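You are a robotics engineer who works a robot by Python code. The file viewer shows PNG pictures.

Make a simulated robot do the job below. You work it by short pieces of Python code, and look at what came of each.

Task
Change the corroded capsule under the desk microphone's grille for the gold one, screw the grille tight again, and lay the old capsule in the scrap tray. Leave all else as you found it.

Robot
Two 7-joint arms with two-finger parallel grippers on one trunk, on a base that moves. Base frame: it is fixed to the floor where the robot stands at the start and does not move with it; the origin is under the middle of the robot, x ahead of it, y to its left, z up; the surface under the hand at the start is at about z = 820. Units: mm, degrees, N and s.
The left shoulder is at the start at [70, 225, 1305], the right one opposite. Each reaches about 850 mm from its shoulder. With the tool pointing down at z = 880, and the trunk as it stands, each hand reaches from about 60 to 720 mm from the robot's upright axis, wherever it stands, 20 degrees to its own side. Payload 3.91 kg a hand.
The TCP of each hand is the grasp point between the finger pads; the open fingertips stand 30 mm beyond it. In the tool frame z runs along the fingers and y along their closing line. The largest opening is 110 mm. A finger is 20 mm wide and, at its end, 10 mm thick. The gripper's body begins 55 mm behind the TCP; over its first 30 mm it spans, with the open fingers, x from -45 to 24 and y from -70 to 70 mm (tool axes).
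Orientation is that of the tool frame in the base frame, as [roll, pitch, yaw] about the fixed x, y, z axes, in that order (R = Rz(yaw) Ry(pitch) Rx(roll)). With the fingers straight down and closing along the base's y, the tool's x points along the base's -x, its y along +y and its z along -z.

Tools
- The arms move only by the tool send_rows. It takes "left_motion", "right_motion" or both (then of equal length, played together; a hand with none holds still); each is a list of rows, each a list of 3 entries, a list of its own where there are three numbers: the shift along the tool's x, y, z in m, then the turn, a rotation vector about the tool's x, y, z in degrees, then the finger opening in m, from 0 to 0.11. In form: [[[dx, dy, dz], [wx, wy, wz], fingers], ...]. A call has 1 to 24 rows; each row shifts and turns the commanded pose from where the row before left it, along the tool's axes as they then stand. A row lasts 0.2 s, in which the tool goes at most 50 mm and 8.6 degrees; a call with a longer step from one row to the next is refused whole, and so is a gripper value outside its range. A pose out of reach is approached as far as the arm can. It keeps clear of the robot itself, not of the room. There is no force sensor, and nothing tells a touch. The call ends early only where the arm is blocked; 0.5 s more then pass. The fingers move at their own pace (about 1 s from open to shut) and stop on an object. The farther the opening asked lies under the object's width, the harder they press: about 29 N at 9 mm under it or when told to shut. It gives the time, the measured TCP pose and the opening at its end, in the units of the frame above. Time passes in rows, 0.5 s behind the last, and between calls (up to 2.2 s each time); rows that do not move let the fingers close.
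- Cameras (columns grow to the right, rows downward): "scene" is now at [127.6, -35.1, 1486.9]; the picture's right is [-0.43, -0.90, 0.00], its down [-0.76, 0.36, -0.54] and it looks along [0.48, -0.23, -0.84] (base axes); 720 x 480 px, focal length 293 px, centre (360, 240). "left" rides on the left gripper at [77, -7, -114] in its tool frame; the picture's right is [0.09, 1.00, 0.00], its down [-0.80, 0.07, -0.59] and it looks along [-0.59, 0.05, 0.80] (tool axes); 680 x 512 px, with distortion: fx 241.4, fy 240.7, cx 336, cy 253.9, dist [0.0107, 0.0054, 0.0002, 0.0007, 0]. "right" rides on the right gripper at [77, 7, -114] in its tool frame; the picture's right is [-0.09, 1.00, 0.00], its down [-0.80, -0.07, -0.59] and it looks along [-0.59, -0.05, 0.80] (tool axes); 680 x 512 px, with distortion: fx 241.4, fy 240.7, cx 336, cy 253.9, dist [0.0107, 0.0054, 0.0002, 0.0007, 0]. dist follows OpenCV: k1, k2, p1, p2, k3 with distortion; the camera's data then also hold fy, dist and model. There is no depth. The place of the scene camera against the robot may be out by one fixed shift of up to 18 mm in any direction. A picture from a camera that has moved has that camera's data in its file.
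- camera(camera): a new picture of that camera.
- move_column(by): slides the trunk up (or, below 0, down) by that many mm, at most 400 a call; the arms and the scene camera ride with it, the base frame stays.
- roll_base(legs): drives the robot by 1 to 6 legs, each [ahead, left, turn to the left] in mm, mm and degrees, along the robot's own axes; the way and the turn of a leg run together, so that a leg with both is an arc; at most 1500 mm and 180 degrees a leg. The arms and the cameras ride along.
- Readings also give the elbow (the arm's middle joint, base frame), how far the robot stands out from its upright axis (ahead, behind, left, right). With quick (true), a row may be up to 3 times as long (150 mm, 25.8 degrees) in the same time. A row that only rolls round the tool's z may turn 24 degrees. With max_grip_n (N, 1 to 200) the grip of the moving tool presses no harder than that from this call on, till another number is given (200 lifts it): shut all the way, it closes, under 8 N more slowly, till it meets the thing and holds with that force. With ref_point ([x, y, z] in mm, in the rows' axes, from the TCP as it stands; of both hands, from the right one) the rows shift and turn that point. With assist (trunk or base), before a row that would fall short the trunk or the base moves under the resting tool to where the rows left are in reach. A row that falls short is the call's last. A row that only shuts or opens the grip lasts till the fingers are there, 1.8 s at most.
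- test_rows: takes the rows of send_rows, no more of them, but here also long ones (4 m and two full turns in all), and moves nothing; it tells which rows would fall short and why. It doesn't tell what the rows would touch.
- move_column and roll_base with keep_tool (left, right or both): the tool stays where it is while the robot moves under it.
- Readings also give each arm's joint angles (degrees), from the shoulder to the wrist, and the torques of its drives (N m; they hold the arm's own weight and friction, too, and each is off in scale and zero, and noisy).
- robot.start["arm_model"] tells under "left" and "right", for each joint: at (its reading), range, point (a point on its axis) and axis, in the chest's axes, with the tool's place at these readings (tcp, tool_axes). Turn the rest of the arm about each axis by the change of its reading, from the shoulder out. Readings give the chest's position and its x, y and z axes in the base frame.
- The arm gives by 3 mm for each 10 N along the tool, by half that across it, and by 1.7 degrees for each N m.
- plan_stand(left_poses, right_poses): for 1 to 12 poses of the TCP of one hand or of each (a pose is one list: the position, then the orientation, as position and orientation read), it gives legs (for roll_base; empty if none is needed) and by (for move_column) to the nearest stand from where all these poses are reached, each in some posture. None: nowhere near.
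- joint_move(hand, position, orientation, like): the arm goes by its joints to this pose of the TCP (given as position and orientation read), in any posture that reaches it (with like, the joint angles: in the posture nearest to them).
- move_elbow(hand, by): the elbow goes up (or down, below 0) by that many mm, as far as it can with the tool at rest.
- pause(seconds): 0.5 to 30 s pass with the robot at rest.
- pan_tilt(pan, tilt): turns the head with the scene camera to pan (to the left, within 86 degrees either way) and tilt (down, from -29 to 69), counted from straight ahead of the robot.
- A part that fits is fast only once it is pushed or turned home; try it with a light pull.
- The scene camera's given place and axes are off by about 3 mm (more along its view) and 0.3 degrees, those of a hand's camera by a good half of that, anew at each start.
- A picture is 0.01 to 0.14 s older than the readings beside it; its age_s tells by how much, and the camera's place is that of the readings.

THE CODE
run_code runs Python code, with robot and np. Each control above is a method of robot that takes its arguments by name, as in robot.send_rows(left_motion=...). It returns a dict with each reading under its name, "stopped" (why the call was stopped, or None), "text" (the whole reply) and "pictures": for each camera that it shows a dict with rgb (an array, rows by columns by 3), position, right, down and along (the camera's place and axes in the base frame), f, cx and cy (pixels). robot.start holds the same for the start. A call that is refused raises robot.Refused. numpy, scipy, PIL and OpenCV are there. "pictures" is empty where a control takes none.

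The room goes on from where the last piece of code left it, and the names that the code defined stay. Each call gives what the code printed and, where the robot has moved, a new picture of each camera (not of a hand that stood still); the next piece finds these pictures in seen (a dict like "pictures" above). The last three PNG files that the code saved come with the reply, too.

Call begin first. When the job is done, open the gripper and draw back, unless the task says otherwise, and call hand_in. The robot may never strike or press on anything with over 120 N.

Request:
begin()

```text
The code runs in /workdir/runs/start0.
time_s: 0.0
left_position: [496.8, 121.3, 1186.4]
left_orientation: [-180.0, 0.1, 180.0]
left_grip_width: 109.8
left_joint angles: [125.4, 26.5, -111.5, 93.9, -83.7, 30.7, 153.1]
left_joint torques: [18.08, -1.77, 10.26, -4.29, -0.15, 0.09, -0.19]
left_elbow: [300.4, 341.1, 1455.7]
right_position: [439.0, -263.7, 1176.7]
right_orientation: [-179.9, 0.0, 180.0]
right_grip_width: 109.8
right_joint angles: [-27.1, 137.2, 35.4, 114.5, -68.9, 35.6, 147.0]
right_joint torques: [15.45, 5.47, 4.28, -2.55, 0.17, 0.02, 0.02]
right_elbow: [186.9, -418.6, 1499.1]
trunk travel left (down, up): [-800.0, 140.0]
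robot x, y, heading: [-1.1, 0.0, 0.1]
stands out: [548.0, 265.0, 416.0, 502.0]
chest position: [4.9, -1.3, 1304.9]
chest axes: [[1.0, 0.0, -0.004], [0.0, 1.0, 0.0006], [0.004, -0.0006, 1.0]]
head pan, tilt: [-25.4, 57.3]
at 0 s; pictures: scene, right, left
```

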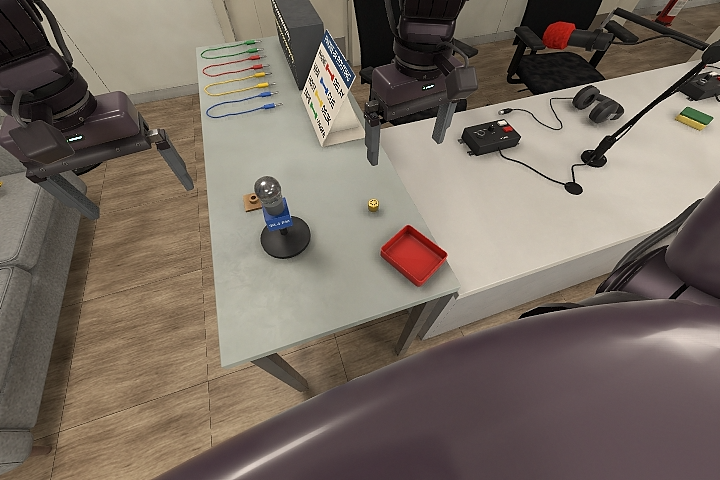

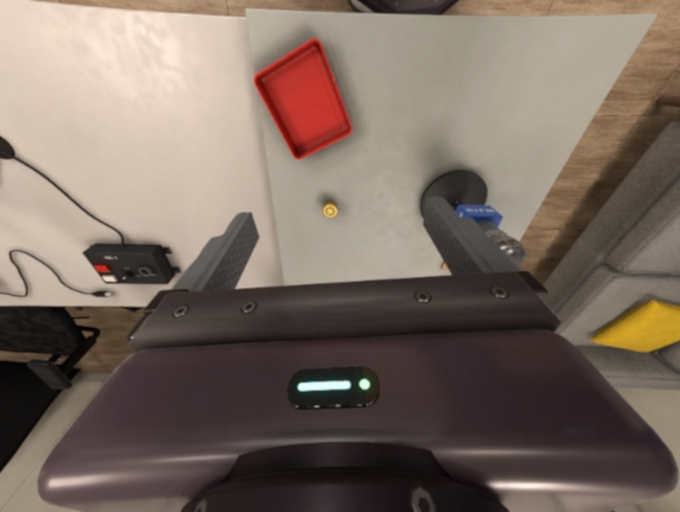

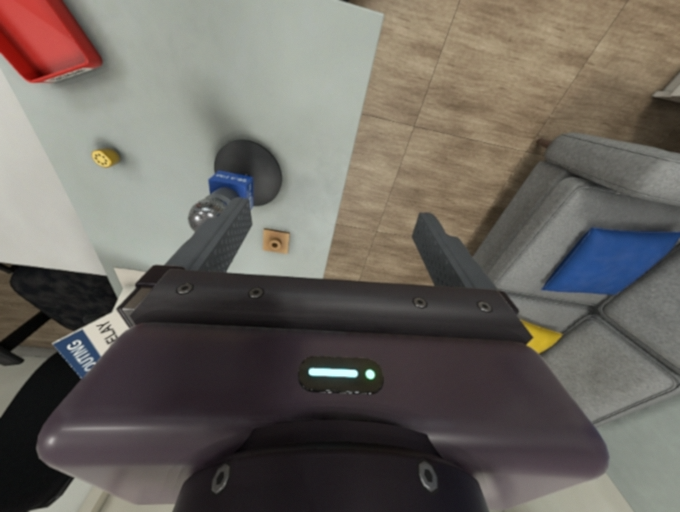

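```python
import numpy as np, cv2, json
from PIL import Image
s=robot.start
print({k:(v if k not in('pictures',) else None) for k,v in s.items() if k!='text'})
for k,p in s['pictures'].items():
    print(k,{a:b for a,b in p.items() if a!='rgb'})
def crop(p,box,scale,name):
    im=Image.fromarray(p['rgb']).crop(box)
    im=im.resize((int(im.width*scale),int(im.height*scale)),Image.LANCZOS); im.save(name)
P=s['pictures']
crop(P['scene'],(220,150,460,300),5,'a.png')
crop(P['left'],(60,100,320,280),4,'b.png')
crop(P['right'],(240,20,560,290),3.5,'c.png')
```

```text
{'stopped': None, 'time_s': 0.0, 'left_position': [496.8, 121.3, 1186.4], 'left_orientation': [-180.0, 0.1, 180.0], 'left_grip_width': 109.8, 'left_joint angles': [125.4, 26.5, -111.5, 93.9, -83.7, 30.7, 153.1], 'left_joint torques': [18.08, -1.77, 10.26, -4.29, -0.15, 0.09, -0.19], 'left_elbow': [300.4, 341.1, 1455.7], 'right_position': [439.0, -263.7, 1176.7], 'right_orientation': [-179.9, 0.0, 180.0], 'right_grip_width': 109.8, 'right_joint angles': [-27.1, 137.2, 35.4, 114.5, -68.9, 35.6, 147.0], 'right_joint torques': [15.45, 5.47, 4.28, -2.55, 0.17, 0.02, 0.02], 'right_elbow': [186.9, -418.6, 1499.1], 'trunk travel left (down, up)': [-800.0, 140.0], 'robot x, y, heading': [-1.1, 0.0, 0.1], 'stands out': [548.0, 265.0, 416.0, 502.0], 'chest position': [4.9, -1.3, 1304.9], 'chest axes': [[1.0, 0.0, -0.004], [0.0, 1.0, 0.0006], [0.004, -0.0006, 1.0]], 'head pan, tilt': [-25.4, 57.3], 'pictures': None, 'arm_model': {'left': {'at': [125.41, 26.54, -111.45, 93.9, -83.74, 30.72, 153.09], 'range': [[-66.0, 170.0], [-23.0, 147.0], [-147.0, 147.0], [2.0, 144.0], [-84.0, 84.0], [-115.0, 115.0], [-172.0, 172.0]], 'point': [[64.7, 155.8, 0.4], [64.7, 225.8, 0.3], [130.2, 266.1, 47.2], [293.9, 343.3, 155.5], [451.7, 105.7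, 140.3], [486.4, 123.0, 76.1], [486.8, 122.9, 21.1]], 'axis': [[0.0, -1.0, 0.0006], [-0.5827, 0.0005, 0.8127], [-0.7271, -0.4471, -0.521], [0.4095, 0.3266, -0.8518], [-0.7629, -0.3895, -0.5161], [-0.4527, 0.8917, -0.0038], [-0.0072, 0.0006, 1.0]], 'slides': [False, False, False, False, False, False, False], 'tcp': [487.7, 122.9, -113.9], 'tool_axes': [[-1.0, 0.0, -0.0072], [0.0, 1.0, -0.0006], [0.0072, -0.0006, -1.0]]}, 'right': {'at': [-27.11, 137.17, 35.4, 114.51, -68.91, 35.64, 147.04], 'range': [[-66.0, 170.0], [-23.0, 147.0], [-147.0, 147.0], [2.0, 144.0], [-84.0, 84.0], [-115.0, 115.0], [-172.0, 172.0]], 'point': [[64.7, -154.2, 0.6], [64.7, -224.2, 0.6], [94.6, -285.3, 59.5], [182.3, -419.5, 196.6], [391.4, -237.8, 126.5], [428.5, -261.7, 65.8], [428.9, -261.7, 10.8]], 'axis': [[0.0, -1.0, 0.0006], [-0.892, 0.0003, 0.4521], [0.3315, -0.6794, 0.6546], [-0.2662, 0.5983, 0.7558], [0.6771, -0.442, 0.5884], [0.5443, 0.8389, 0.0037], [0.0079, -0.0006, -1.0]], 'slides': [False, False, False, False, False, False, False], 'tcp': [430.0, -261.8, -124.2], 'tool_axes': [[-1.0, 0.0002, -0.0079], [0.0002, 1.0, -0.0006], [0.0079, -0.0006, -1.0]]}}}
scene {'position': array([ 127.6,  -35.1, 1486.9]), 'right': array([-0.4296, -0.903 ,  0.0011]), 'down': array([-0.7622,  0.3619, -0.5367]), 'along': array([ 0.4842, -0.2314, -0.8438]), 'f': 293.4, 'cx': 360.0, 'cy': 240.0, 'age_s': 0.021}
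right {'position': array([ 362.5, -256.2, 1289.1]), 'right': array([0.0895, 0.996 , 0.0013]), 'down': array([ 0.801 , -0.0728,  0.5942]), 'along': array([ 0.5919, -0.0521, -0.8042]), 'f': 241.4, 'cx': 336.0, 'cy': 253.9, 'fy': 240.7, 'dist': array([0.0107, 0.0054, 0.0002, 0.0007, 0.    ]), 'model': 'radial', 'age_s': 0.021}
left {'position': array([ 420.4,  114.1, 1301.3]), 'right': array([-8.720e-02,  9.962e-01,  8.000e-04]), 'down': array([0.8022, 0.0698, 0.593 ]), 'along': array([ 0.5907,  0.0524, -0.8052]), 'f': 241.4, 'cx': 336.0, 'cy': 253.9, 'fy': 240.7, 'dist': array([0.0107, 0.0054, 0.0002, 0.0007, 0.    ]), 'model': 'radial', 'age_s': 0.019}
at 0 s; pictures: a.png, b.png, c.png
```

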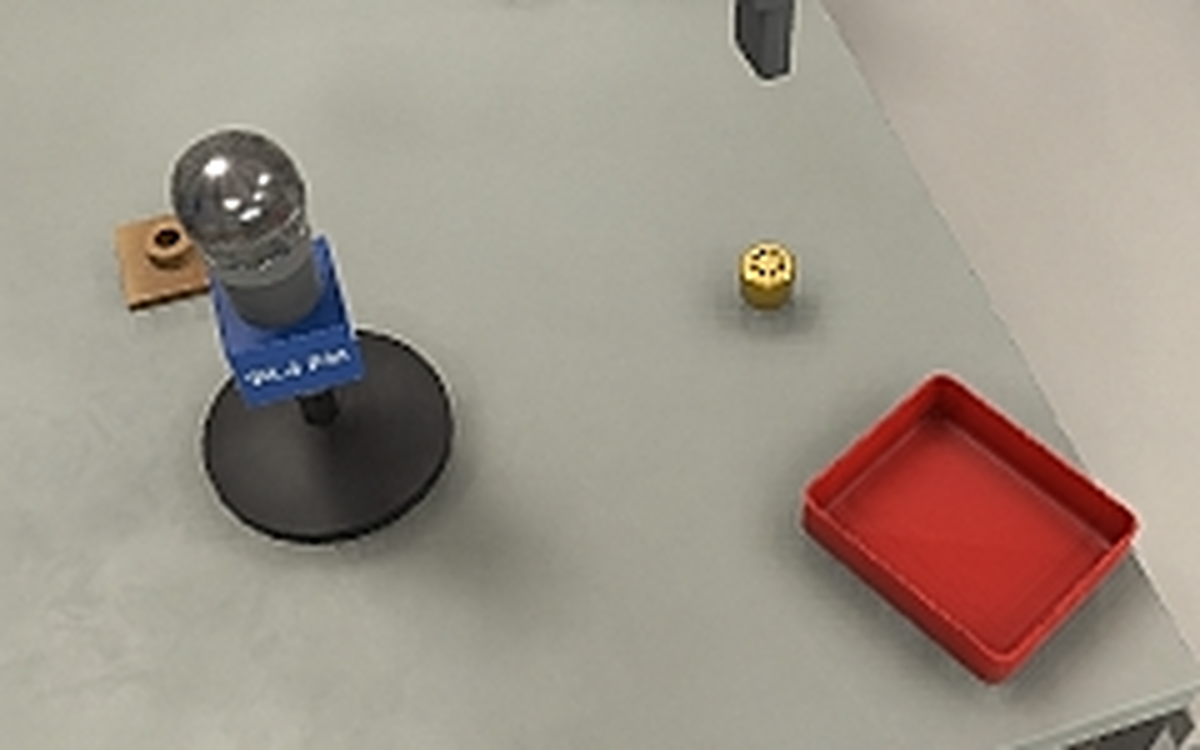

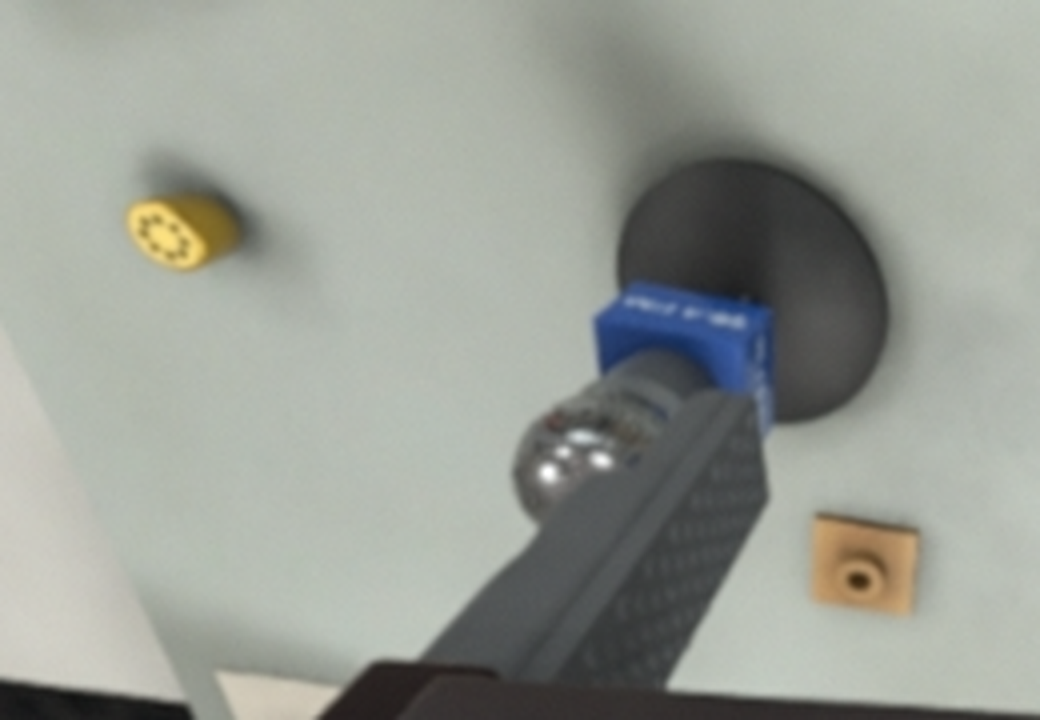

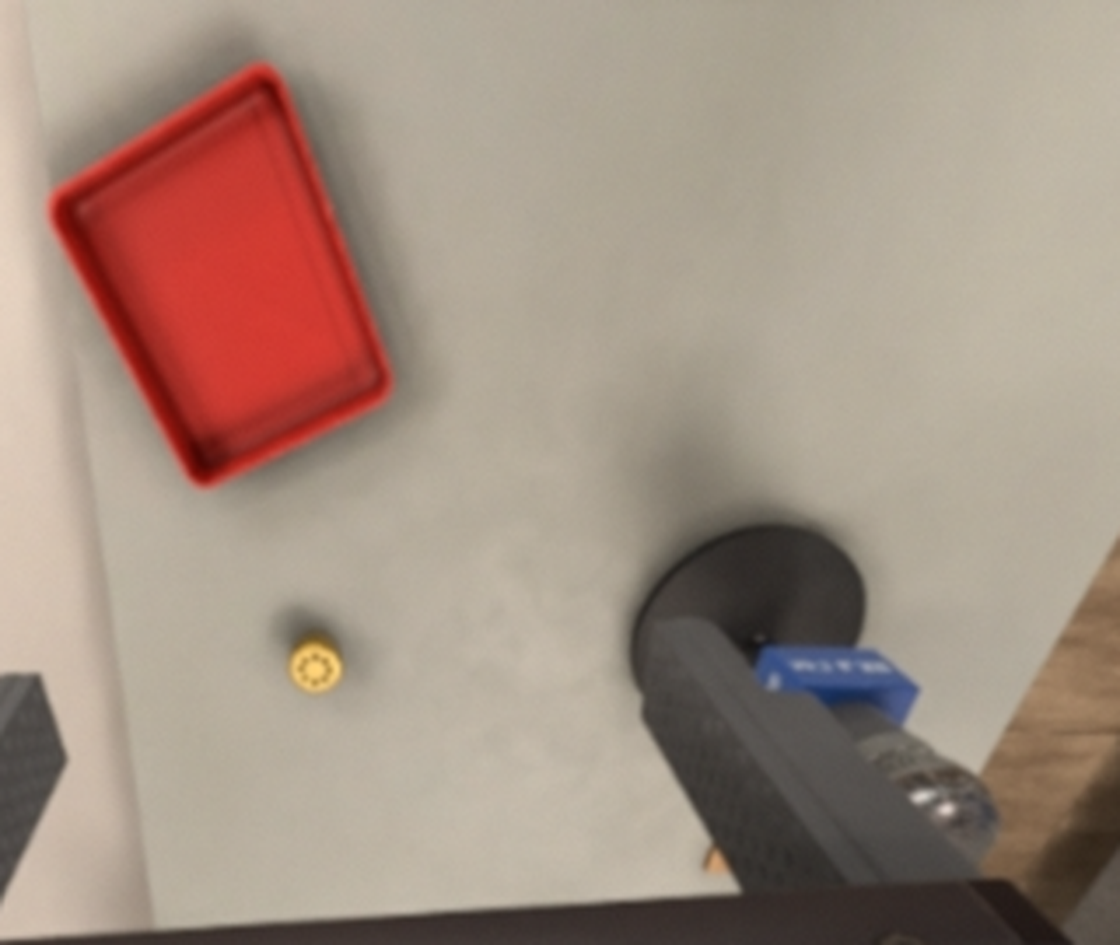

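```python
from scipy.spatial.transform import Rotation as Rot
def ray(p,u,v):
    fx=p['f']; fy=p.get('fy',fx)
    if 'dist' in p:
        K=np.array([[fx,0,p['cx']],[0,fy,p['cy']],[0,0,1]])
        x,y=cv2.undistortPoints(np.array([[[u,v]]],float),K,np.array(p['dist'],float))[0,0]
    else: x=(u-p['cx'])/fx; y=(v-p['cy'])/fy
    d=x*np.array(p['right'])+y*np.array(p['down'])+np.array(p['along'])
    return np.array(p['position'],float),d/np.linalg.norm(d)
def proj(p,X):
    X=np.atleast_2d(np.array(X,float))-p['position']
    x=X@p['right'];y=X@p['down'];z=X@p['along']
    x=x/z;y=y/z
    if 'dist' in p:
        k1,k2,p1,p2,k3=p['dist'];r2=x*x+y*y
        c=1+k1*r2+k2*r2*r2+k3*r2**3
        x,y=x*c+2*p1*x*y+p2*(r2+2*x*x),y*c+p1*(r2+2*y*y)+2*p2*x*y
    return np.stack([p['cx']+p['f']*x,p['cy']+p.get('fy',p['f'])*y],1)
def tri(obs):
    A=np.zeros((3,3));b=np.zeros(3);R=[]
    for p,u,v in obs:
        o,d=ray(p,u,v);M=np.eye(3)-np.outer(d,d);A+=M;b+=M@o;R.append((o,M))
    X=np.linalg.solve(A,b)
    return X.round(1),[round(float(np.linalg.norm(M@(X-o))),1) for o,M in R]
def onz(p,u,v,z):
    o,d=ray(p,u,v);return (o+d*(z-o[2])/d[2]).round(1)
S0,L0,R0=P['scene'],P['left'],P['right']
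print('gold top',tri([(S0,220+768/5,150+262/5),(L0,60+165/4,100+236/4),(R0,240+316/3.5,20+668/3.5)]))
print('gold top LR',tri([(L0,60+165/4,100+236/4),(R0,240+316/3.5,20+668/3.5)]))
print('block top',tri([(S0,220+167/5,150+238/5),(L0,60+858/4,100+581/4)]))
print('ball',tri([(S0,220+238/5,150+194/5),(L0,60+578/4,100+475/4),(R0,240+945/3.5,20+818/3.5)]))
print('base',tri([(S0,220+328/5,150+432/5),(L0,60+752/4,100+290/4),(R0,240+748/3.5,20+630/3.5)]))
for uv in [(940,375),(1137,522),(995,665),(805,497)]: print(onz(S0,220+uv[0]/5,150+uv[1]/5,850))
for uv in [(265,65),(52,208),(200,488),(390,385)]: print(onz(R0,240+uv[0]/3.5,20+uv[1]/3.5,850))
for uv in [(222,364),(458,290),(196,47)]: print('table',onz(S0,*uv,820))
```

```text
gold top (array([ 576.7, -287.6,  859.1]), [7.0, 4.0, 3.4])
gold top LR (array([ 576.3, -286.2,  854.4]), [0.5, 0.5])
block top (array([734.7,   3.1, 862. ]), [3.9, 3.9])
ball (array([ 580.3,  -40.1, 1028.6]), [5.0, 1.4, 4.2])
base (array([583.5, -40.2, 843.1]), [5.9, 3.3, 3.6])
[ 481.  -345.4  850. ]
[ 361.  -388.5  850. ]
[ 325.2 -283.7  850. ]
[ 445.  -245.5  850. ]
[ 321.5 -279.6  850. ]
[ 357.5 -374.6  850. ]
[ 474.1 -334.   850. ]
[ 436.3 -237.   850. ]
table [354.3 180.5 820. ]
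table [ 278.  -371.3  820. ]
table [1791.2   12.8  820. ]
at 0 s; pictures: none, as the robot has not moved
```

```python
last={k:v for k,v in robot.start.items()}
def upd(r):
    global last
    for k,v in r.items():
        if k not in('pictures',): last[k]=v
    return r
def Rm(rpy): return Rot.from_euler('xyz',rpy,degrees=True).as_matrix()
def rpy(R): return Rot.from_matrix(R).as_euler('xyz',degrees=True)
def pose(h): return np.array(last[h+'_position'],float),Rm(last[h+'_orientation'])
grip={'left':0.11,'right':0.11}
def mkrows(p0,R0,p1,R1,g,step=40,astep=8,n=None):
    w=Rot.from_matrix(R0.T@R1).as_rotvec(); ang=np.degrees(np.linalg.norm(w))
    if n is None: n=max(1,int(np.ceil(max(np.linalg.norm(p1-p0)/step,ang/astep))))
    rows=[]
    for i in range(n):
        Ri=R0@Rot.from_rotvec(w*i/n).as_matrix()
        rows.append([(Ri.T@(p1-p0)/n/1000).tolist(),np.degrees(w/n).tolist(),g])
    return rows
def show(r=None,hs=('left','right')):
    r=r or last
    print('t',r.get('time_s'),'stopped',r.get('stopped'))
    for h in hs: print(' ',h,r[h+'_position'],r[h+'_orientation'],'g',r[h+'_grip_width'],'q',r[h+'_joint angles'],'tau',r[h+'_joint torques'])
def send(h,rows,**kw):
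    for i in range(0,len(rows),24):
        r=upd(robot.send_rows(**{h+'_motion':rows[i:i+24]},**kw))
        if r['stopped']: print('STOP',r['stopped']); break
    return r
def goto(h,p=None,R=None,step=40,astep=8,**kw):
    p0,R0=pose(h)
    p=p0 if p is None else np.array(p,float); R=R0 if R is None else R
    return send(h,mkrows(p0,R0,p,R,grip[h],step,astep),**kw)
def testto(h,p,R):
    p0,R0=pose(h)
    return robot.test_rows(**{h+'_motion':mkrows(p0,R0,np.array(p,float),R,grip[h],n=12)})['text']
def Rdown(yaw=0): return Rot.from_euler('z',yaw,degrees=True).as_matrix()@np.diag([-1.,1,-1])
def Rside(az,tilt=0,up=True):
    a=np.radians(az);t=np.radians(tilt)
    z=np.array([np.cos(a)*np.cos(t),np.sin(a)*np.cos(t),-np.sin(t)])
    x=np.array([np.cos(a)*np.sin(t),np.sin(a)*np.sin(t),np.cos(t)])*(1 if up else -1)
    return np.stack([x,np.cross(z,x),z],1)
AM=robot.start['arm_model']
def fk(h,q,full=False):
    m=AM[h];R=np.eye(3);t=np.zeros(3);pts=[];axs=[]
    for i in range(7):
        a=np.array(m['axis'][i]);a=a/np.linalg.norm(a);c=np.array(m['point'][i])
        pts.append(R@c+t);axs.append(R@a)
        Ri=Rot.from_rotvec(a*np.radians(q[i]-m['at'][i])).as_matrix()
        t=t+R@(c-Ri@c);R=R@Ri
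    C=np.array(last['chest axes']).T;cp=np.array(last['chest position'])
    p=C@(R@np.array(m['tcp'])+t)+cp;Rt=C@R@np.array(m['tool_axes']).T
    if full: return p,Rt,np.array([C@x+cp for x in pts]),np.array([C@x for x in axs])
    return p,Rt
from scipy.optimize import least_squares
def ik(h,p,R,q0,w=0.002):
    rg=np.array(AM[h]['range']);mid=rg.mean(1);hw=(rg[:,1]-rg[:,0])/2
    def f(q):
        a,b=fk(h,q);return np.r_[a-p,300*Rot.from_matrix(R.T@b).as_rotvec(),w*(q-q0),0.5*((q-mid)/hw)**3]
    s=least_squares(f,np.clip(q0,rg[:,0]+1,rg[:,1]-1),bounds=(rg[:,0],rg[:,1]))
    return s.x,np.linalg.norm(s.fun[:6])
print(fk('left',last['left_joint angles']))
rng=np.random.default_rng(0)
for az in (-7,-52,-97):
  for up in (True,False):
    R=Rside(az,0,up);p=np.array([580,-40,950.])
    sols=[]
    for k in range(6):
        rg=np.array(AM['left']['range']);q0=rng.uniform(rg[:,0],rg[:,1])
        q,e=ik('left',p,R,q0,0)
        if e<1 and not any(np.abs(q-s).max()<10 for s in sols): sols.append(q);print(az,up,q.round(),fk('left',q,True)[2][3].round())
```

```text
(array([ 492.20132446,  121.62152166, 1188.77783624]), array([[-1.00002869e+00,  2.97622452e-04,  3.21877642e-03],
       [ 3.06484105e-04,  1.00000009e+00,  6.63249521e-04],
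       [-3.21857530e-03,  6.64206719e-04, -1.00002888e+00]]))
-7 True [  31.    8.  -85.   69.   63.  -21. -145.] [ 226.  246. 1049.]
-7 True [ -2. -15. -27.  78.  20.  12. 169.] [  76.  136. 1018.]
-7 False [ 16.   3. -61.  73.  50.  -4.  18.] [ 161.  221. 1019.]
-52 True [ 10.  -8.   1.  71. -51.  -1. 167.] [ 139.  181. 1016.]
-52 True [  45.   29.  -91.   75.   28.   13. -121.] [ 262.  351. 1112.]
-52 False [ 26.  24. -57.  77.   1.  18.  35.] [ 201.  333. 1058.]
-97 True [  57.   10.  -97.   31.   13.   75. -113.] [ 319.  257. 1140.]
-97 False [ 58.  11. -92.  32.  -7.  75.  50.] [ 322.  260. 1145.]
-97 False [  58.  -18.   81.   20.   35. -100. -154.] [ 320.  151. 1155.]
at 0 s; pictures: none, as the robot has not moved
```

```python
r=goto('left',[440,330,1170]);show(r,['left'])
r=goto('left',R=Rdown(-100));show(r,['left'])
r=goto('left',R=Rdown(-230));show(r,['left'])
print(testto('left',[420,200,1050],Rside(-50,0)))
```

```text
t 2.3 stopped None
  left [439.7, 331.9, 1171.0] [-180.0, 0.0, 180.0] g 109.8 q [146.9, 56.6, -137.8, 108.8, -84.4, 27.1, 130.9] tau [12.74, -8.6, 10.35, -3.67, -0.22, 0.22, -0.25]
t 5.5 stopped None
  left [438.9, 330.5, 1172.0] [-179.9, 0.1, 79.9] g 109.8 q [152.5, 53.2, -145.6, 109.9, -79.1, 30.4, 32.2] tau [12.08, -8.67, 10.17, -5.13, -0.26, 0.06, -0.11]
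t 9.2 stopped None
  left [437.4, 331.8, 1170.4] [-179.7, 0.1, -50.1] g 109.8 q [154.0, 52.1, -147.9, 110.5, -77.1, 30.9, -97.0] tau [12.06, -9.28, 9.46, -4.76, -0.07, 0.07, -0.19]
every row is in reach
at 9 s; pictures: scene, left
```

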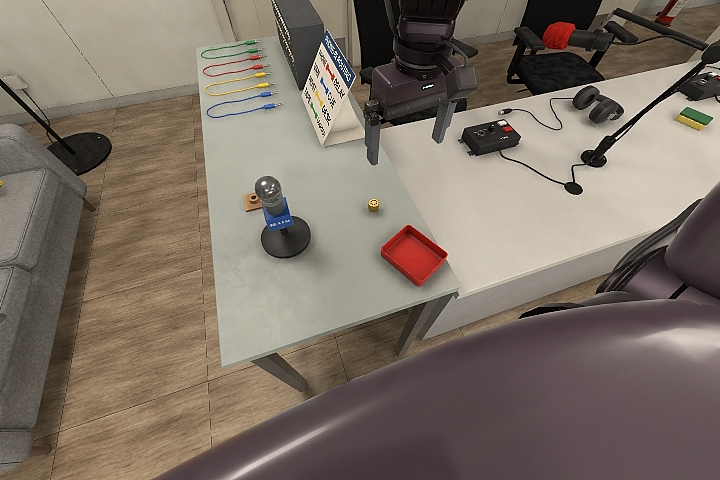

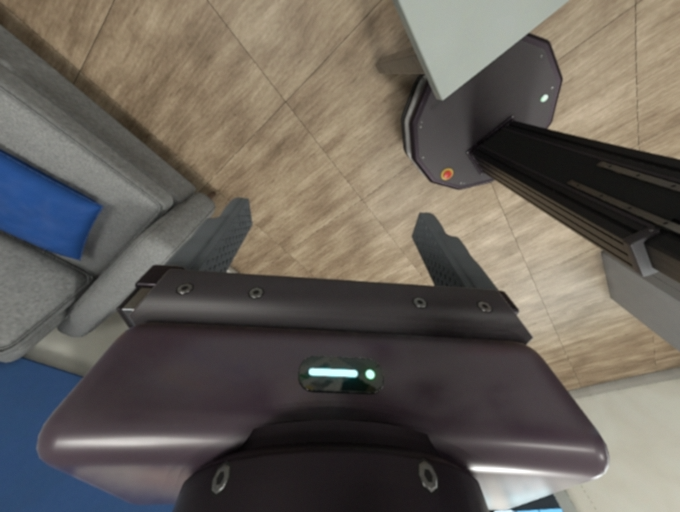

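```python
r=goto('left',[420,200,1050],Rside(-50,0));show(r,['left']);print(r['left_elbow'])
```

```text
t 12.8 stopped None
  left [422.8, 197.9, 1051.0] [61.3, -89.6, 69.0] g 109.8 q [87.9, 81.9, -147.8, 119.7, 44.7, 23.0, -117.7] tau [6.22, -1.11, 7.48, 5.5, 1.64, 0.57, -0.12]
[122.7, 519.9, 1288.6]
at 13 s; pictures: scene, left
```

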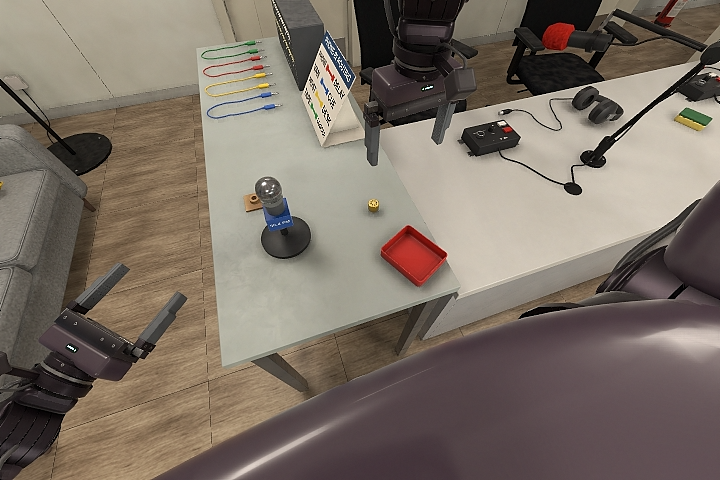

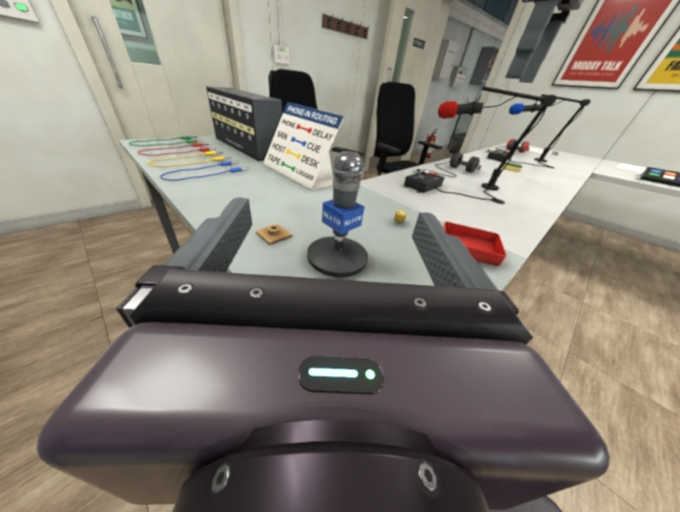

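```python
L1=seen['left']
a=np.radians(-55);M=np.array([580,-40.])
r=goto('left',[*(M-90*np.array([np.cos(a),np.sin(a)])),1000],Rside(-55,0));show(r,['left']);print(r['left_elbow'])
def cam(n):
    r=upd(robot.camera(camera=n));return r['pictures'][n]
L2=cam('left')
def cropg(p,box,scale,name,marks=None,grid=10):
    x0,y0,x1,y1=box
    im=cv2.resize(p['rgb'][y0:y1,x0:x1],None,fx=scale,fy=scale,interpolation=cv2.INTER_CUBIC)
    im=np.ascontiguousarray(im)
    if grid:
      for u in range((x0//grid+1)*grid,x1,grid):
        X=int((u-x0+.5)*scale);cv2.line(im,(X,0),(X,8),(255,255,0),1)
        if u%(2*grid)==0: cv2.putText(im,str(u),(X-14,22),0,.45,(255,0,0),1)
      for v in range((y0//grid+1)*grid,y1,grid):
        Y=int((v-y0+.5)*scale);cv2.line(im,(0,Y),(8,Y),(255,255,0),1)
        if v%(2*grid)==0: cv2.putText(im,str(v),(10,Y+5),0,.45,(255,0,0),1)
    if marks is not None:
        for u,v in proj(p,marks): cv2.circle(im,(int((u-x0+.5)*scale),int((v-y0+.5)*scale)),1,(0,255,0),-1)
    Image.fromarray(im).save(name)
cropg(L2,(230,70,440,290),5,'a.png')
```

```text
t 14.5 stopped None
  left [528.3, 33.3, 1001.5] [-12.7, -89.7, 137.8] g 109.8 q [64.0, 45.7, -117.7, 96.0, 42.3, 8.7, -112.6] tau [15.17, 0.73, 9.55, 4.42, 1.73, 0.39, -0.15]
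[261.2, 427.2, 1201.4]
at 15 s; pictures: scene, left, a.png
```

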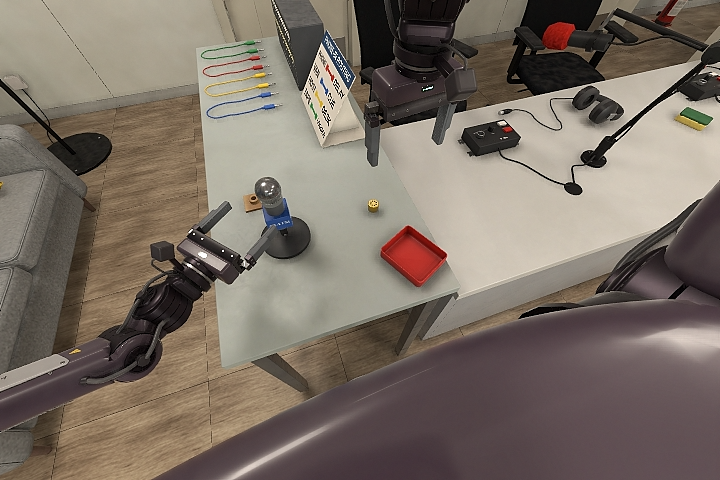

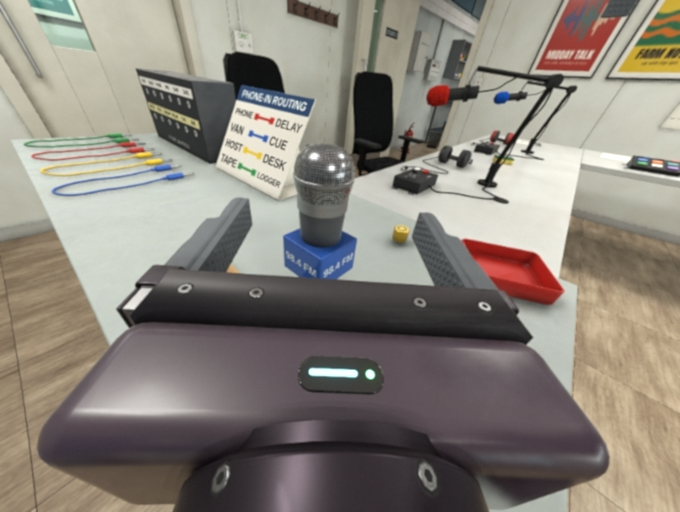

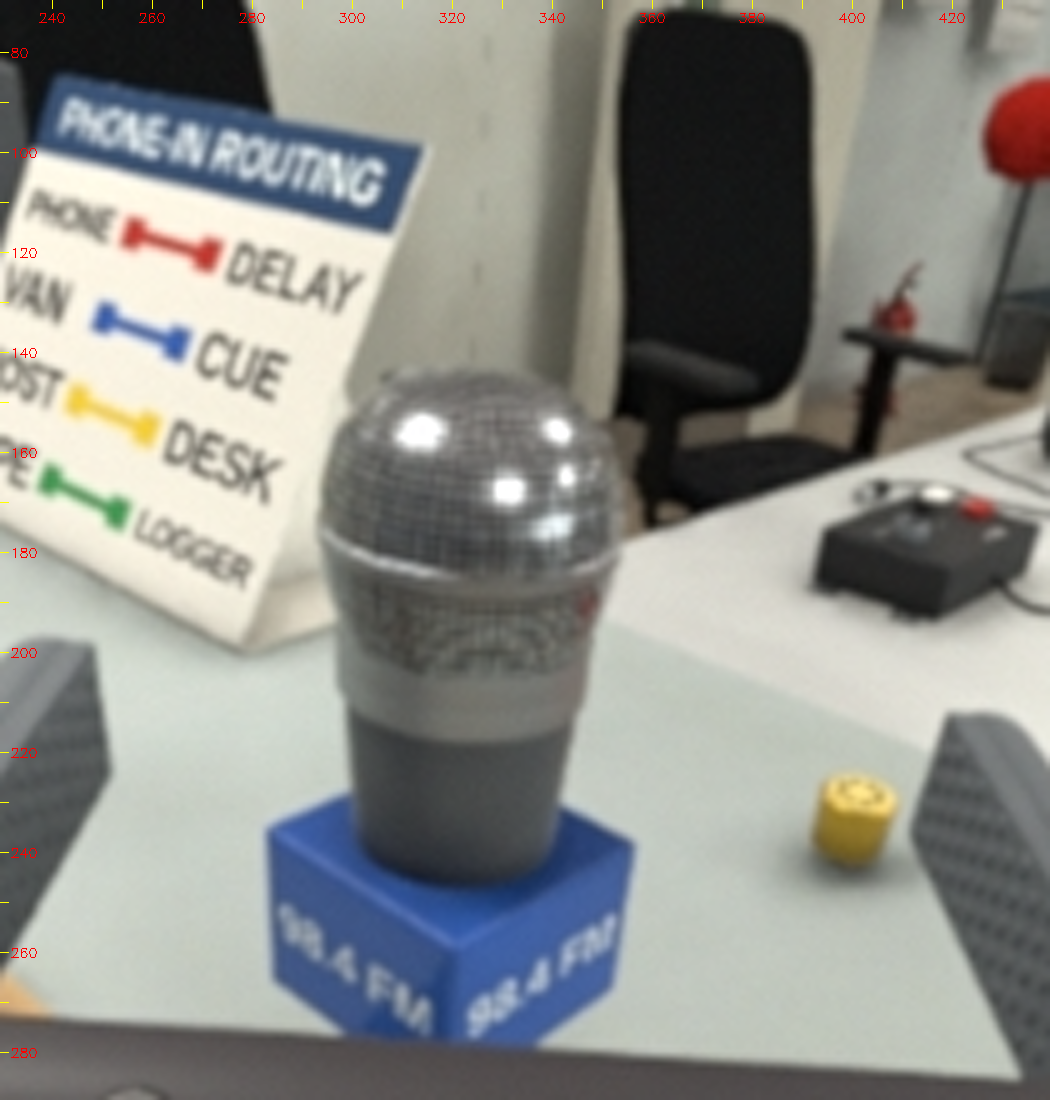

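```python
a=np.radians(-15)
r=goto('left',[*(M-110*np.array([np.cos(a),np.sin(a)])),935],Rside(-15,0));show(r,['left']);print(r['left_elbow'])
L3=cam('left')
cropg(L3,(230,70,440,290),5,'a.png')
cropg(L1,(240,130,440,290),5,'b.png')
```

```text
t 16.8 stopped None
  left [471.7, -10.5, 934.8] [-135.6, -89.5, -59.7] g 109.8 q [34.4, 21.3, -108.2, 88.1, 78.3, -24.1, -145.8] tau [9.72, -3.93, 6.15, 6.71, 0.8, 1.02, -0.17]
[223.3, 315.2, 1064.2]
at 17 s; pictures: scene, left, a.png, b.png
```

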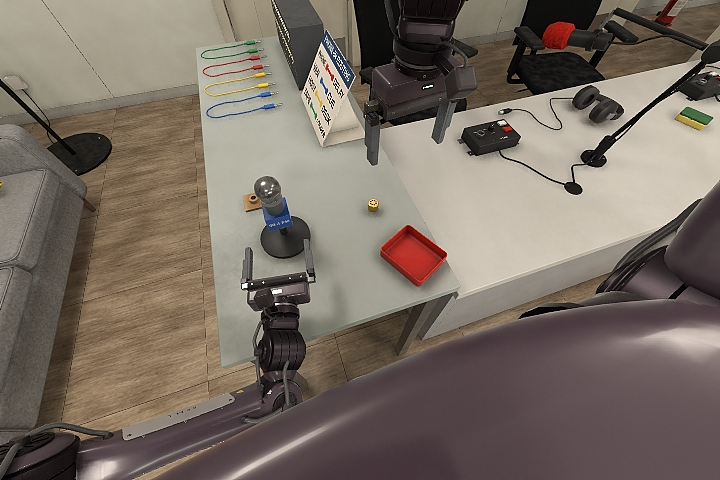

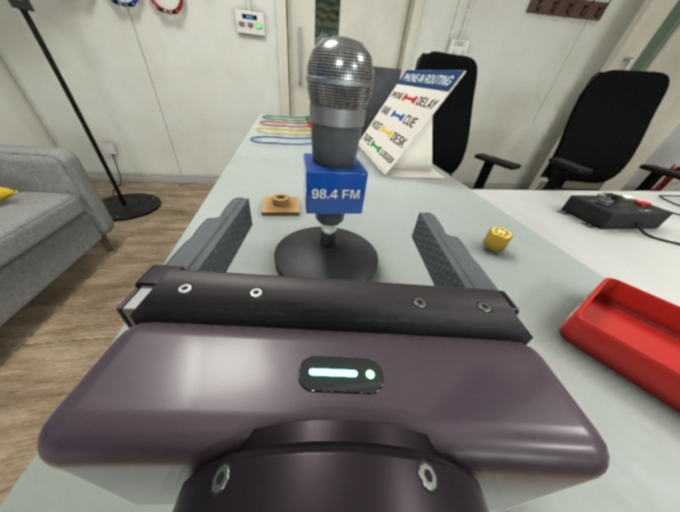

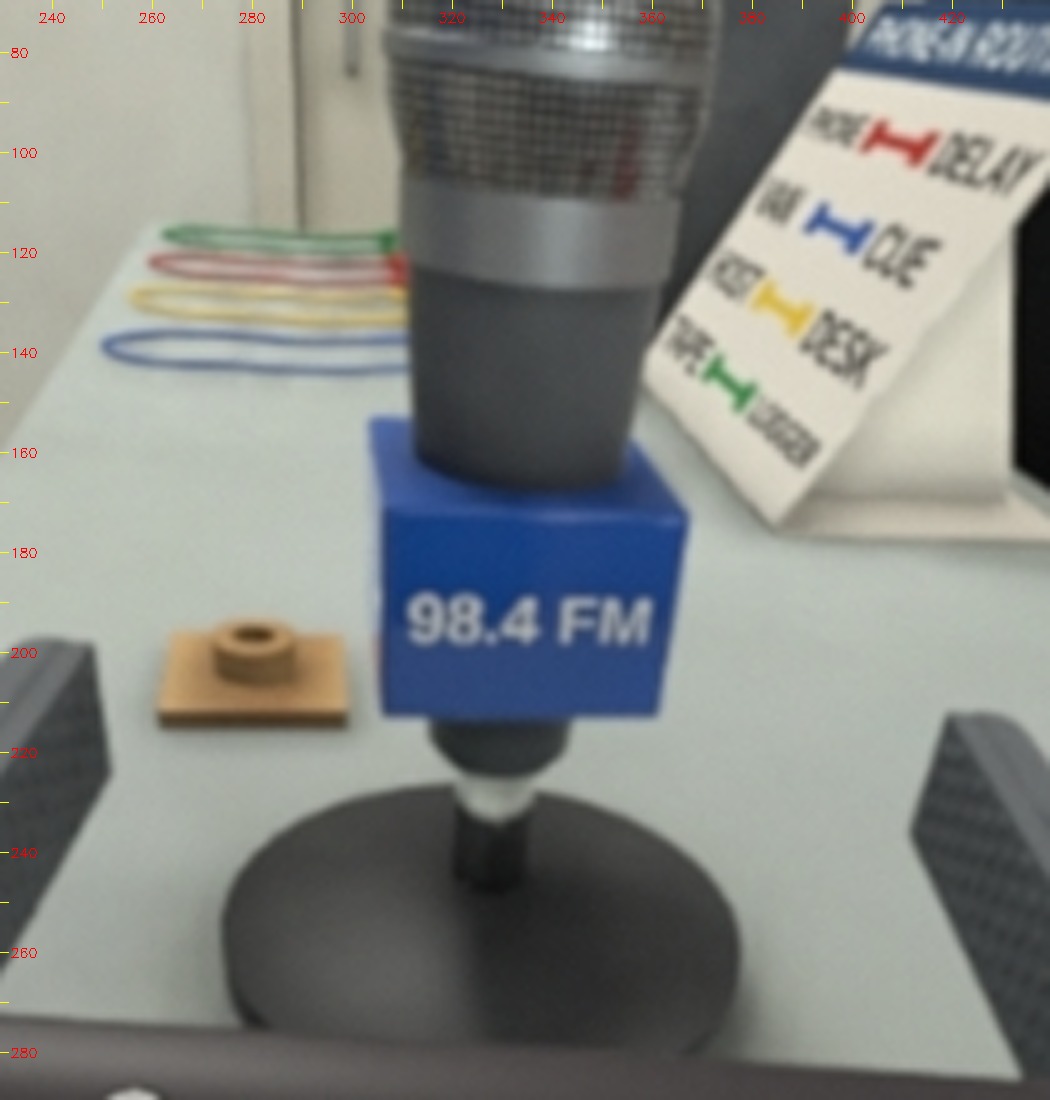

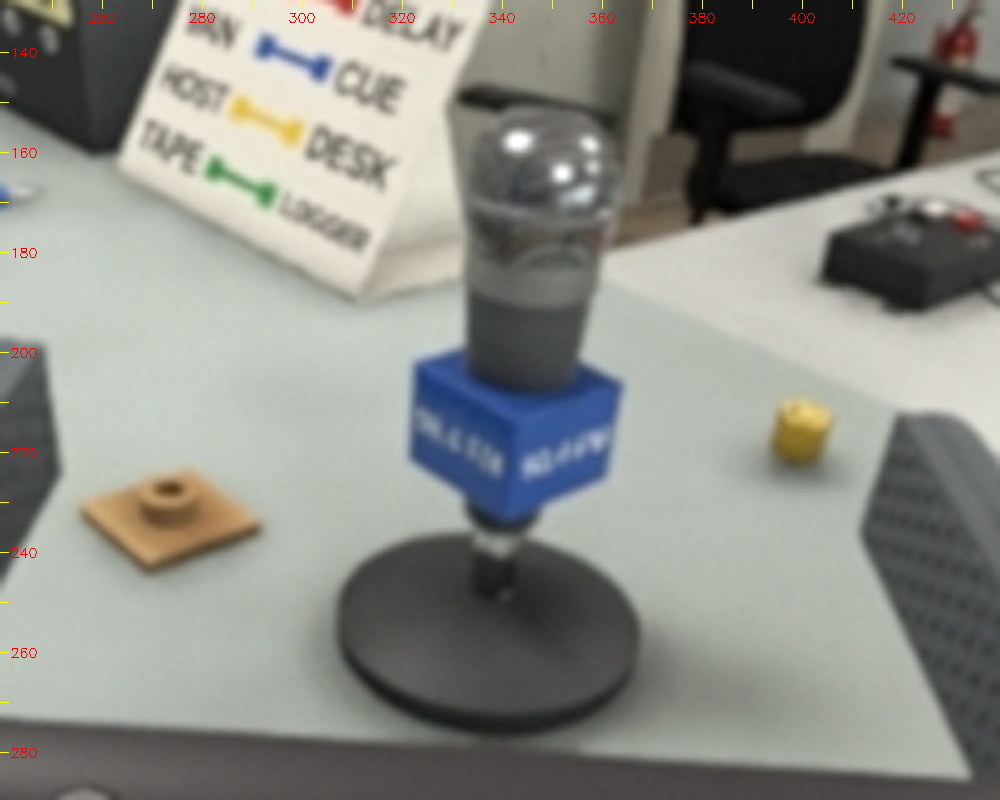

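```python
def c2(x,y): return (230+x/5-.5,70+y/5-.5)
def c1(x,y): return (240+x/5-.5,130+y/5-.5)
A=tri([(L1,*c1(516,398)),(L2,*c2(451,938)),(L3,*c2(381,512))]);print('near-left top',A)
B=tri([(L1,*c1(624,383)),(L2,*c2(635,845)),(L3,*c2(689,513))]);print('near-right top',B)
C=tri([(L1,*c1(415,363)),(L2,*c2(266,830)),(L3,*c2(368,419))]);print('far-left top',C)
D=tri([(L1,*c1(508,520)),(L3,*c2(380,715))]);print('near-left bot',D)
E=tri([(L1,*c1(610,483)),(L2,*c2(612,985)),(L3,*c2(659,716))]);print('near-right bot',E)
F=tri([(L1,*c1(408,458)),(L2,*c2(274,975))]);print('far-left bot',F)
print('centre',(B[0]+C[0])/2,np.linalg.norm(A[0]-B[0]),np.linalg.norm(A[0]-C[0]))
d=C[0]-A[0];print(np.degrees(np.arctan2(d[1],d[0])));d=A[0]-B[0];print(np.degrees(np.arctan2(d[1],d[0]))-90)
print('rest top',tri([(L1,*c1(170,488)),(L3,*c2(254,634)),(L0,60+858/4,100+581/4)]))
print('rest nl',tri([(L1,*c1(150,566)),(L3,*c2(157,713)),]),'nr',tri([(L1,*c1(261,522)),(L3,*c2(349,713)),]))
print('gold top',tri([(L1,*c1(803,410)),(L2,*c2(858,793)),(L3,500.5,231.5),(L0,60+165/4,100+236/4)]))
cropg(L3,(280,20,400,140),8,'a.png')
cropg(L3,(460,200,540,270),10,'b.png')
```

```text
near-left top (array([571.7, -11.4, 945.3]), [7.0, 1.5, 5.7])
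near-right top (array([563.6, -64.4, 943.3]), [2.3, 0.8, 1.5])
far-left top (array([623.1, -16.4, 943.2]), [2.3, 0.6, 1.8])
near-left bot (array([568.8, -10.2, 904.2]), [2.3, 2.3])
near-right bot (array([563.3, -65.2, 902.9]), [1.0, 0.7, 1.6])
far-left bot (array([619.1, -12.4, 909.4]), [0.8, 0.8])
centre [593.35 -40.4  943.25] 53.65267933663706 51.68529771608167
-5.55603842312505
-8.689288989034836
rest top (array([746.2,   1.8, 842.6]), [3.0, 1.7, 1.8])
rest nl (array([722. ,  34.4, 827.9]), [1.7, 1.7]) nr (array([719.2, -25.5, 826.5]), [2.2, 2.2])
gold top (array([ 580.8, -287.1,  853.2]), [4.5, 1.2, 2.5, 3.5])
at 17 s; pictures: a.png, b.png
```

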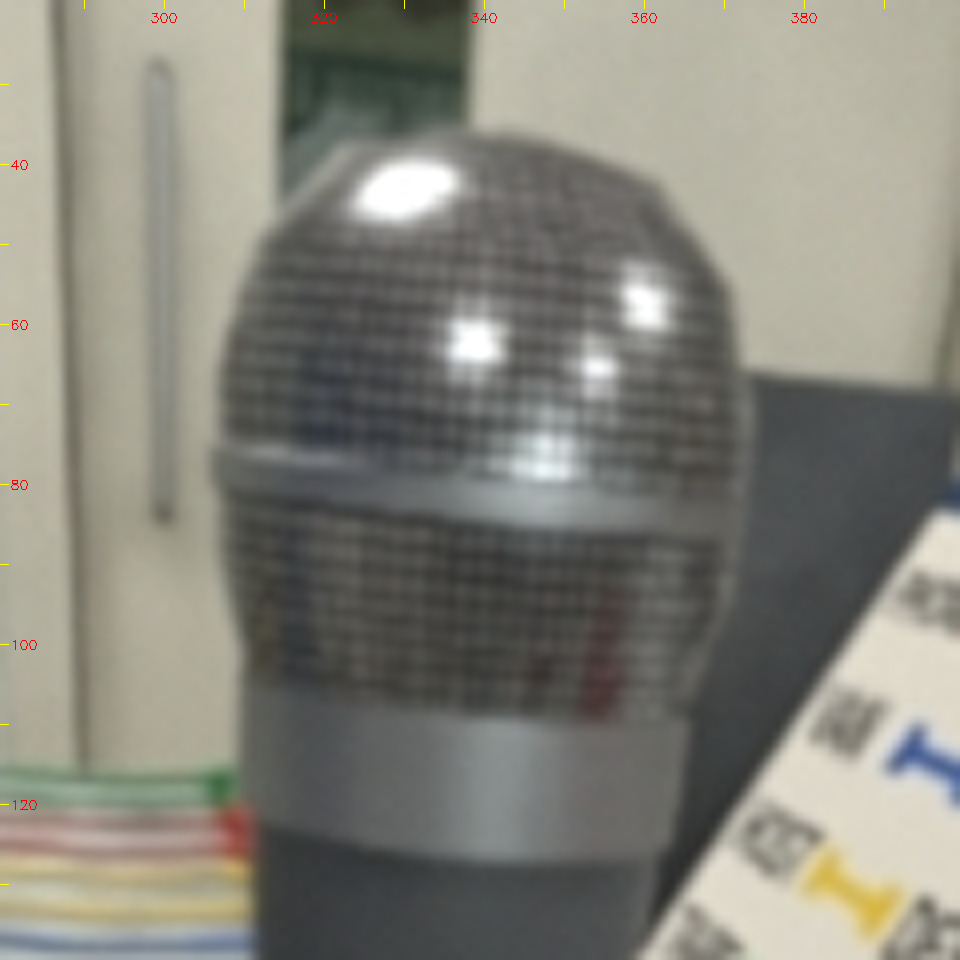

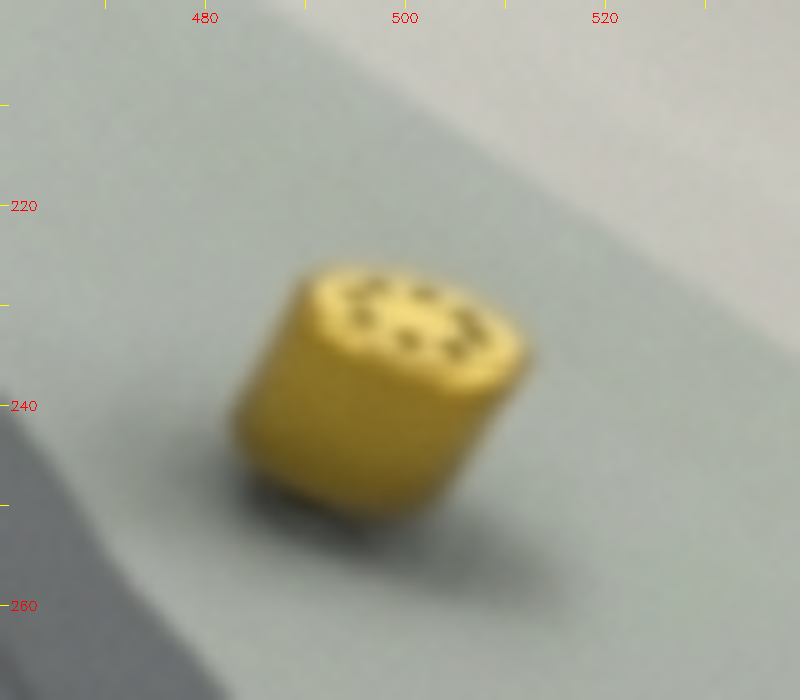

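```python
r=goto('right',[575,-287,950],Rdown(0));show(r,['right']);print(r['right_elbow'])
R1=cam('right');L3b=cam('left')
cropg(R1,(280,110,400,230),8,'a.png')
```

```text
t 19.4 stopped None
  right [550.6, -284.6, 985.1] [179.8, 0.4, -179.9] g 109.8 q [-65.2, 146.5, 36.5, 85.3, -51.8, 23.0, 140.1] tau [22.74, 3.0, 4.5, -1.47, 0.26, -0.06, 0.06]
[310.7, -380.9, 1395.3]
at 19 s; pictures: scene, right, a.png
```

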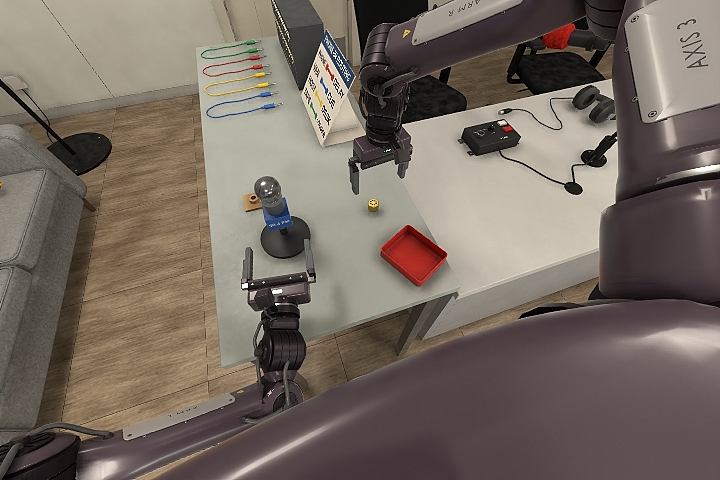

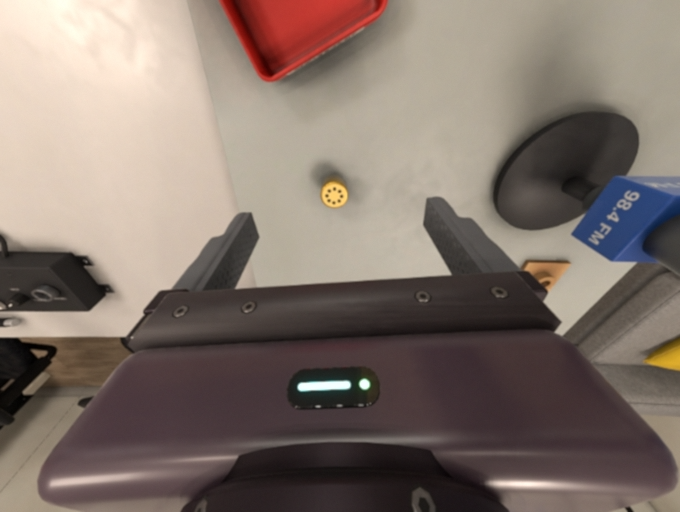

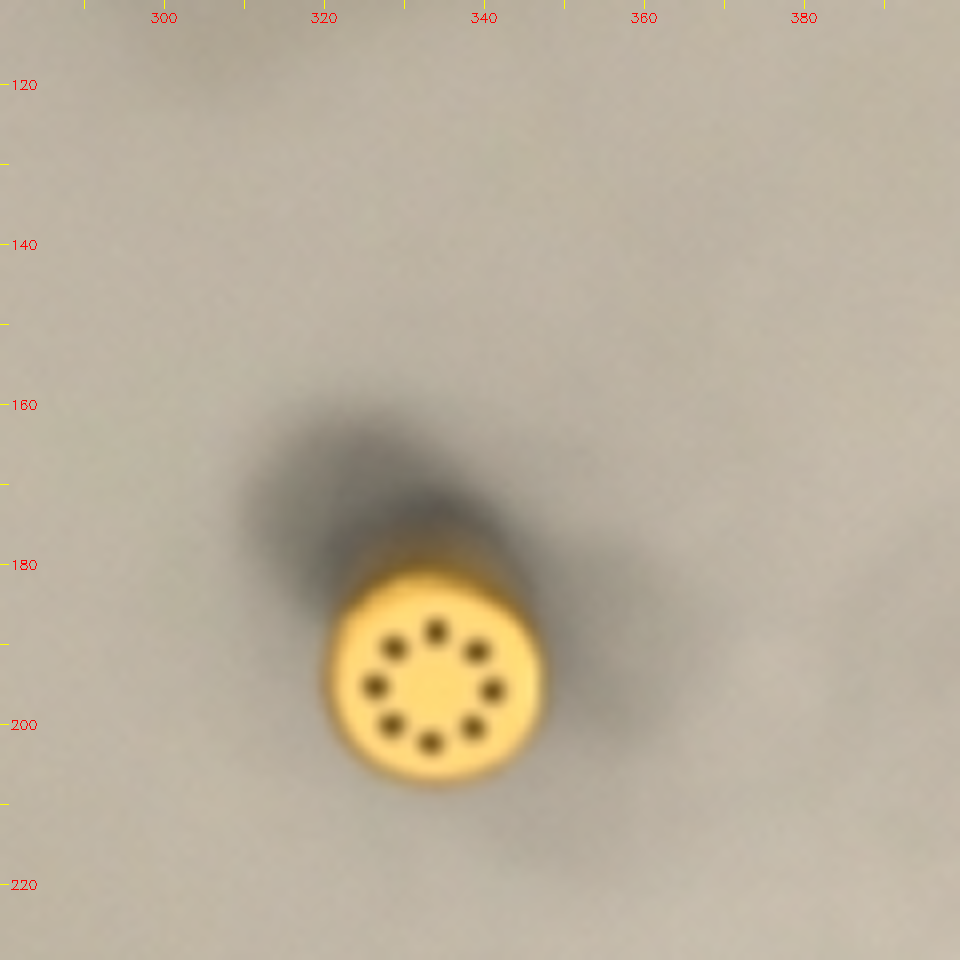

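```python
print(r['text'][:600])
def sols(h,p,R,n=8):
    out=[];rg=np.array(AM[h]['range'])
    for k in range(n):
        q,e=ik(h,np.array(p,float),R,rng.uniform(rg[:,0],rg[:,1]),0)
        if e<1 and not any(np.abs(q-s).max()<10 for s in out):
            out.append(q);print('  ',q.round(),'margin',np.minimum(q-rg[:,0],rg[:,1]-q)[:6].min().round(),'elbow',fk(h,q,True)[2][3].round())
    return out
for p in ([593,-40,1020],[593,-40,1120],[578,-287,855],[400,-310,870],[746,2,880]):
    print(p);sols('right',p,Rdown(0),12)
```

```text
time_s: 19.4
left_position: [472.5, -10.7, 933.9]
left_orientation: [-134.6, -89.6, -60.5]
left_grip_width: 109.8
left_joint angles: [34.3, 21.3, -108.3, 88.2, 78.4, -24.1, -146.0]
left_joint torques: [10.9, -3.45, 6.47, 7.06, 0.91, 1.09, -0.06]
left_elbow: [223.3, 315.2, 1064.2]
right_position: [550.6, -284.6, 985.1]
right_orientation: [179.8, 0.4, -179.9]
right_grip_width: 109.8
right_joint angles: [-65.2, 146.5, 36.5, 85.3, -51.8, 23.0, 140.1]
right_joint torques: [22.74, 3.0, 4.5, -1.47, 0.26, -0.06, 0.06]
right_elbow: [310.7, -380.9, 1395.3]
right hand out of reach, approached as far as t
[593, -40, 1020]
   [  42.  -10.  -24.   69.   24. -113.    2.] margin 2.0 elbow [ 279. -167. 1100.]
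   [ 100.    0. -119.   54.  -72.   25.  145.] margin 12.0 elbow [ 366. -212. 1350.]
[593, -40, 1120]
   [ 115.   -1. -126.   58.  -72.   40.  148.] margin 12.0 elbow [ 345. -203. 1422.]
[578, -287, 855]
   [ 30.   6.  12.  60. -44. -91.  31.] margin 24.0 elbow [ 235. -261. 1058.]
   [  75.   31. -103.   52.  -66.    2.  113.] margin 18.0 elbow [ 327. -363. 1234.]
   [  79.  -17.  112.   53.   64.    6. -129.] margin 6.0 elbow [ 354. -156. 1243.]
[400, -310, 870]
   [ 69.  64. -98. 103. -66. -14. 126.] margin 18.0 elbow [ 208. -487. 1251.]
   [  -7.    6.    4.  107.   30. -103.  -32.] margin 12.0 elbow [  55. -259. 1007.]
   [-66. 144.  14. 108. -27.   4. 149.] margin 0.0 elbow [ 300. -401. 1387.]
   [ 101.  -22.  141.  106.   42.   -2. -168.] margin 1.0 elbow [ 349. -124. 1346.]
[746, 2, 880]
at 19 s; pictures: none, as the robot has not moved
```

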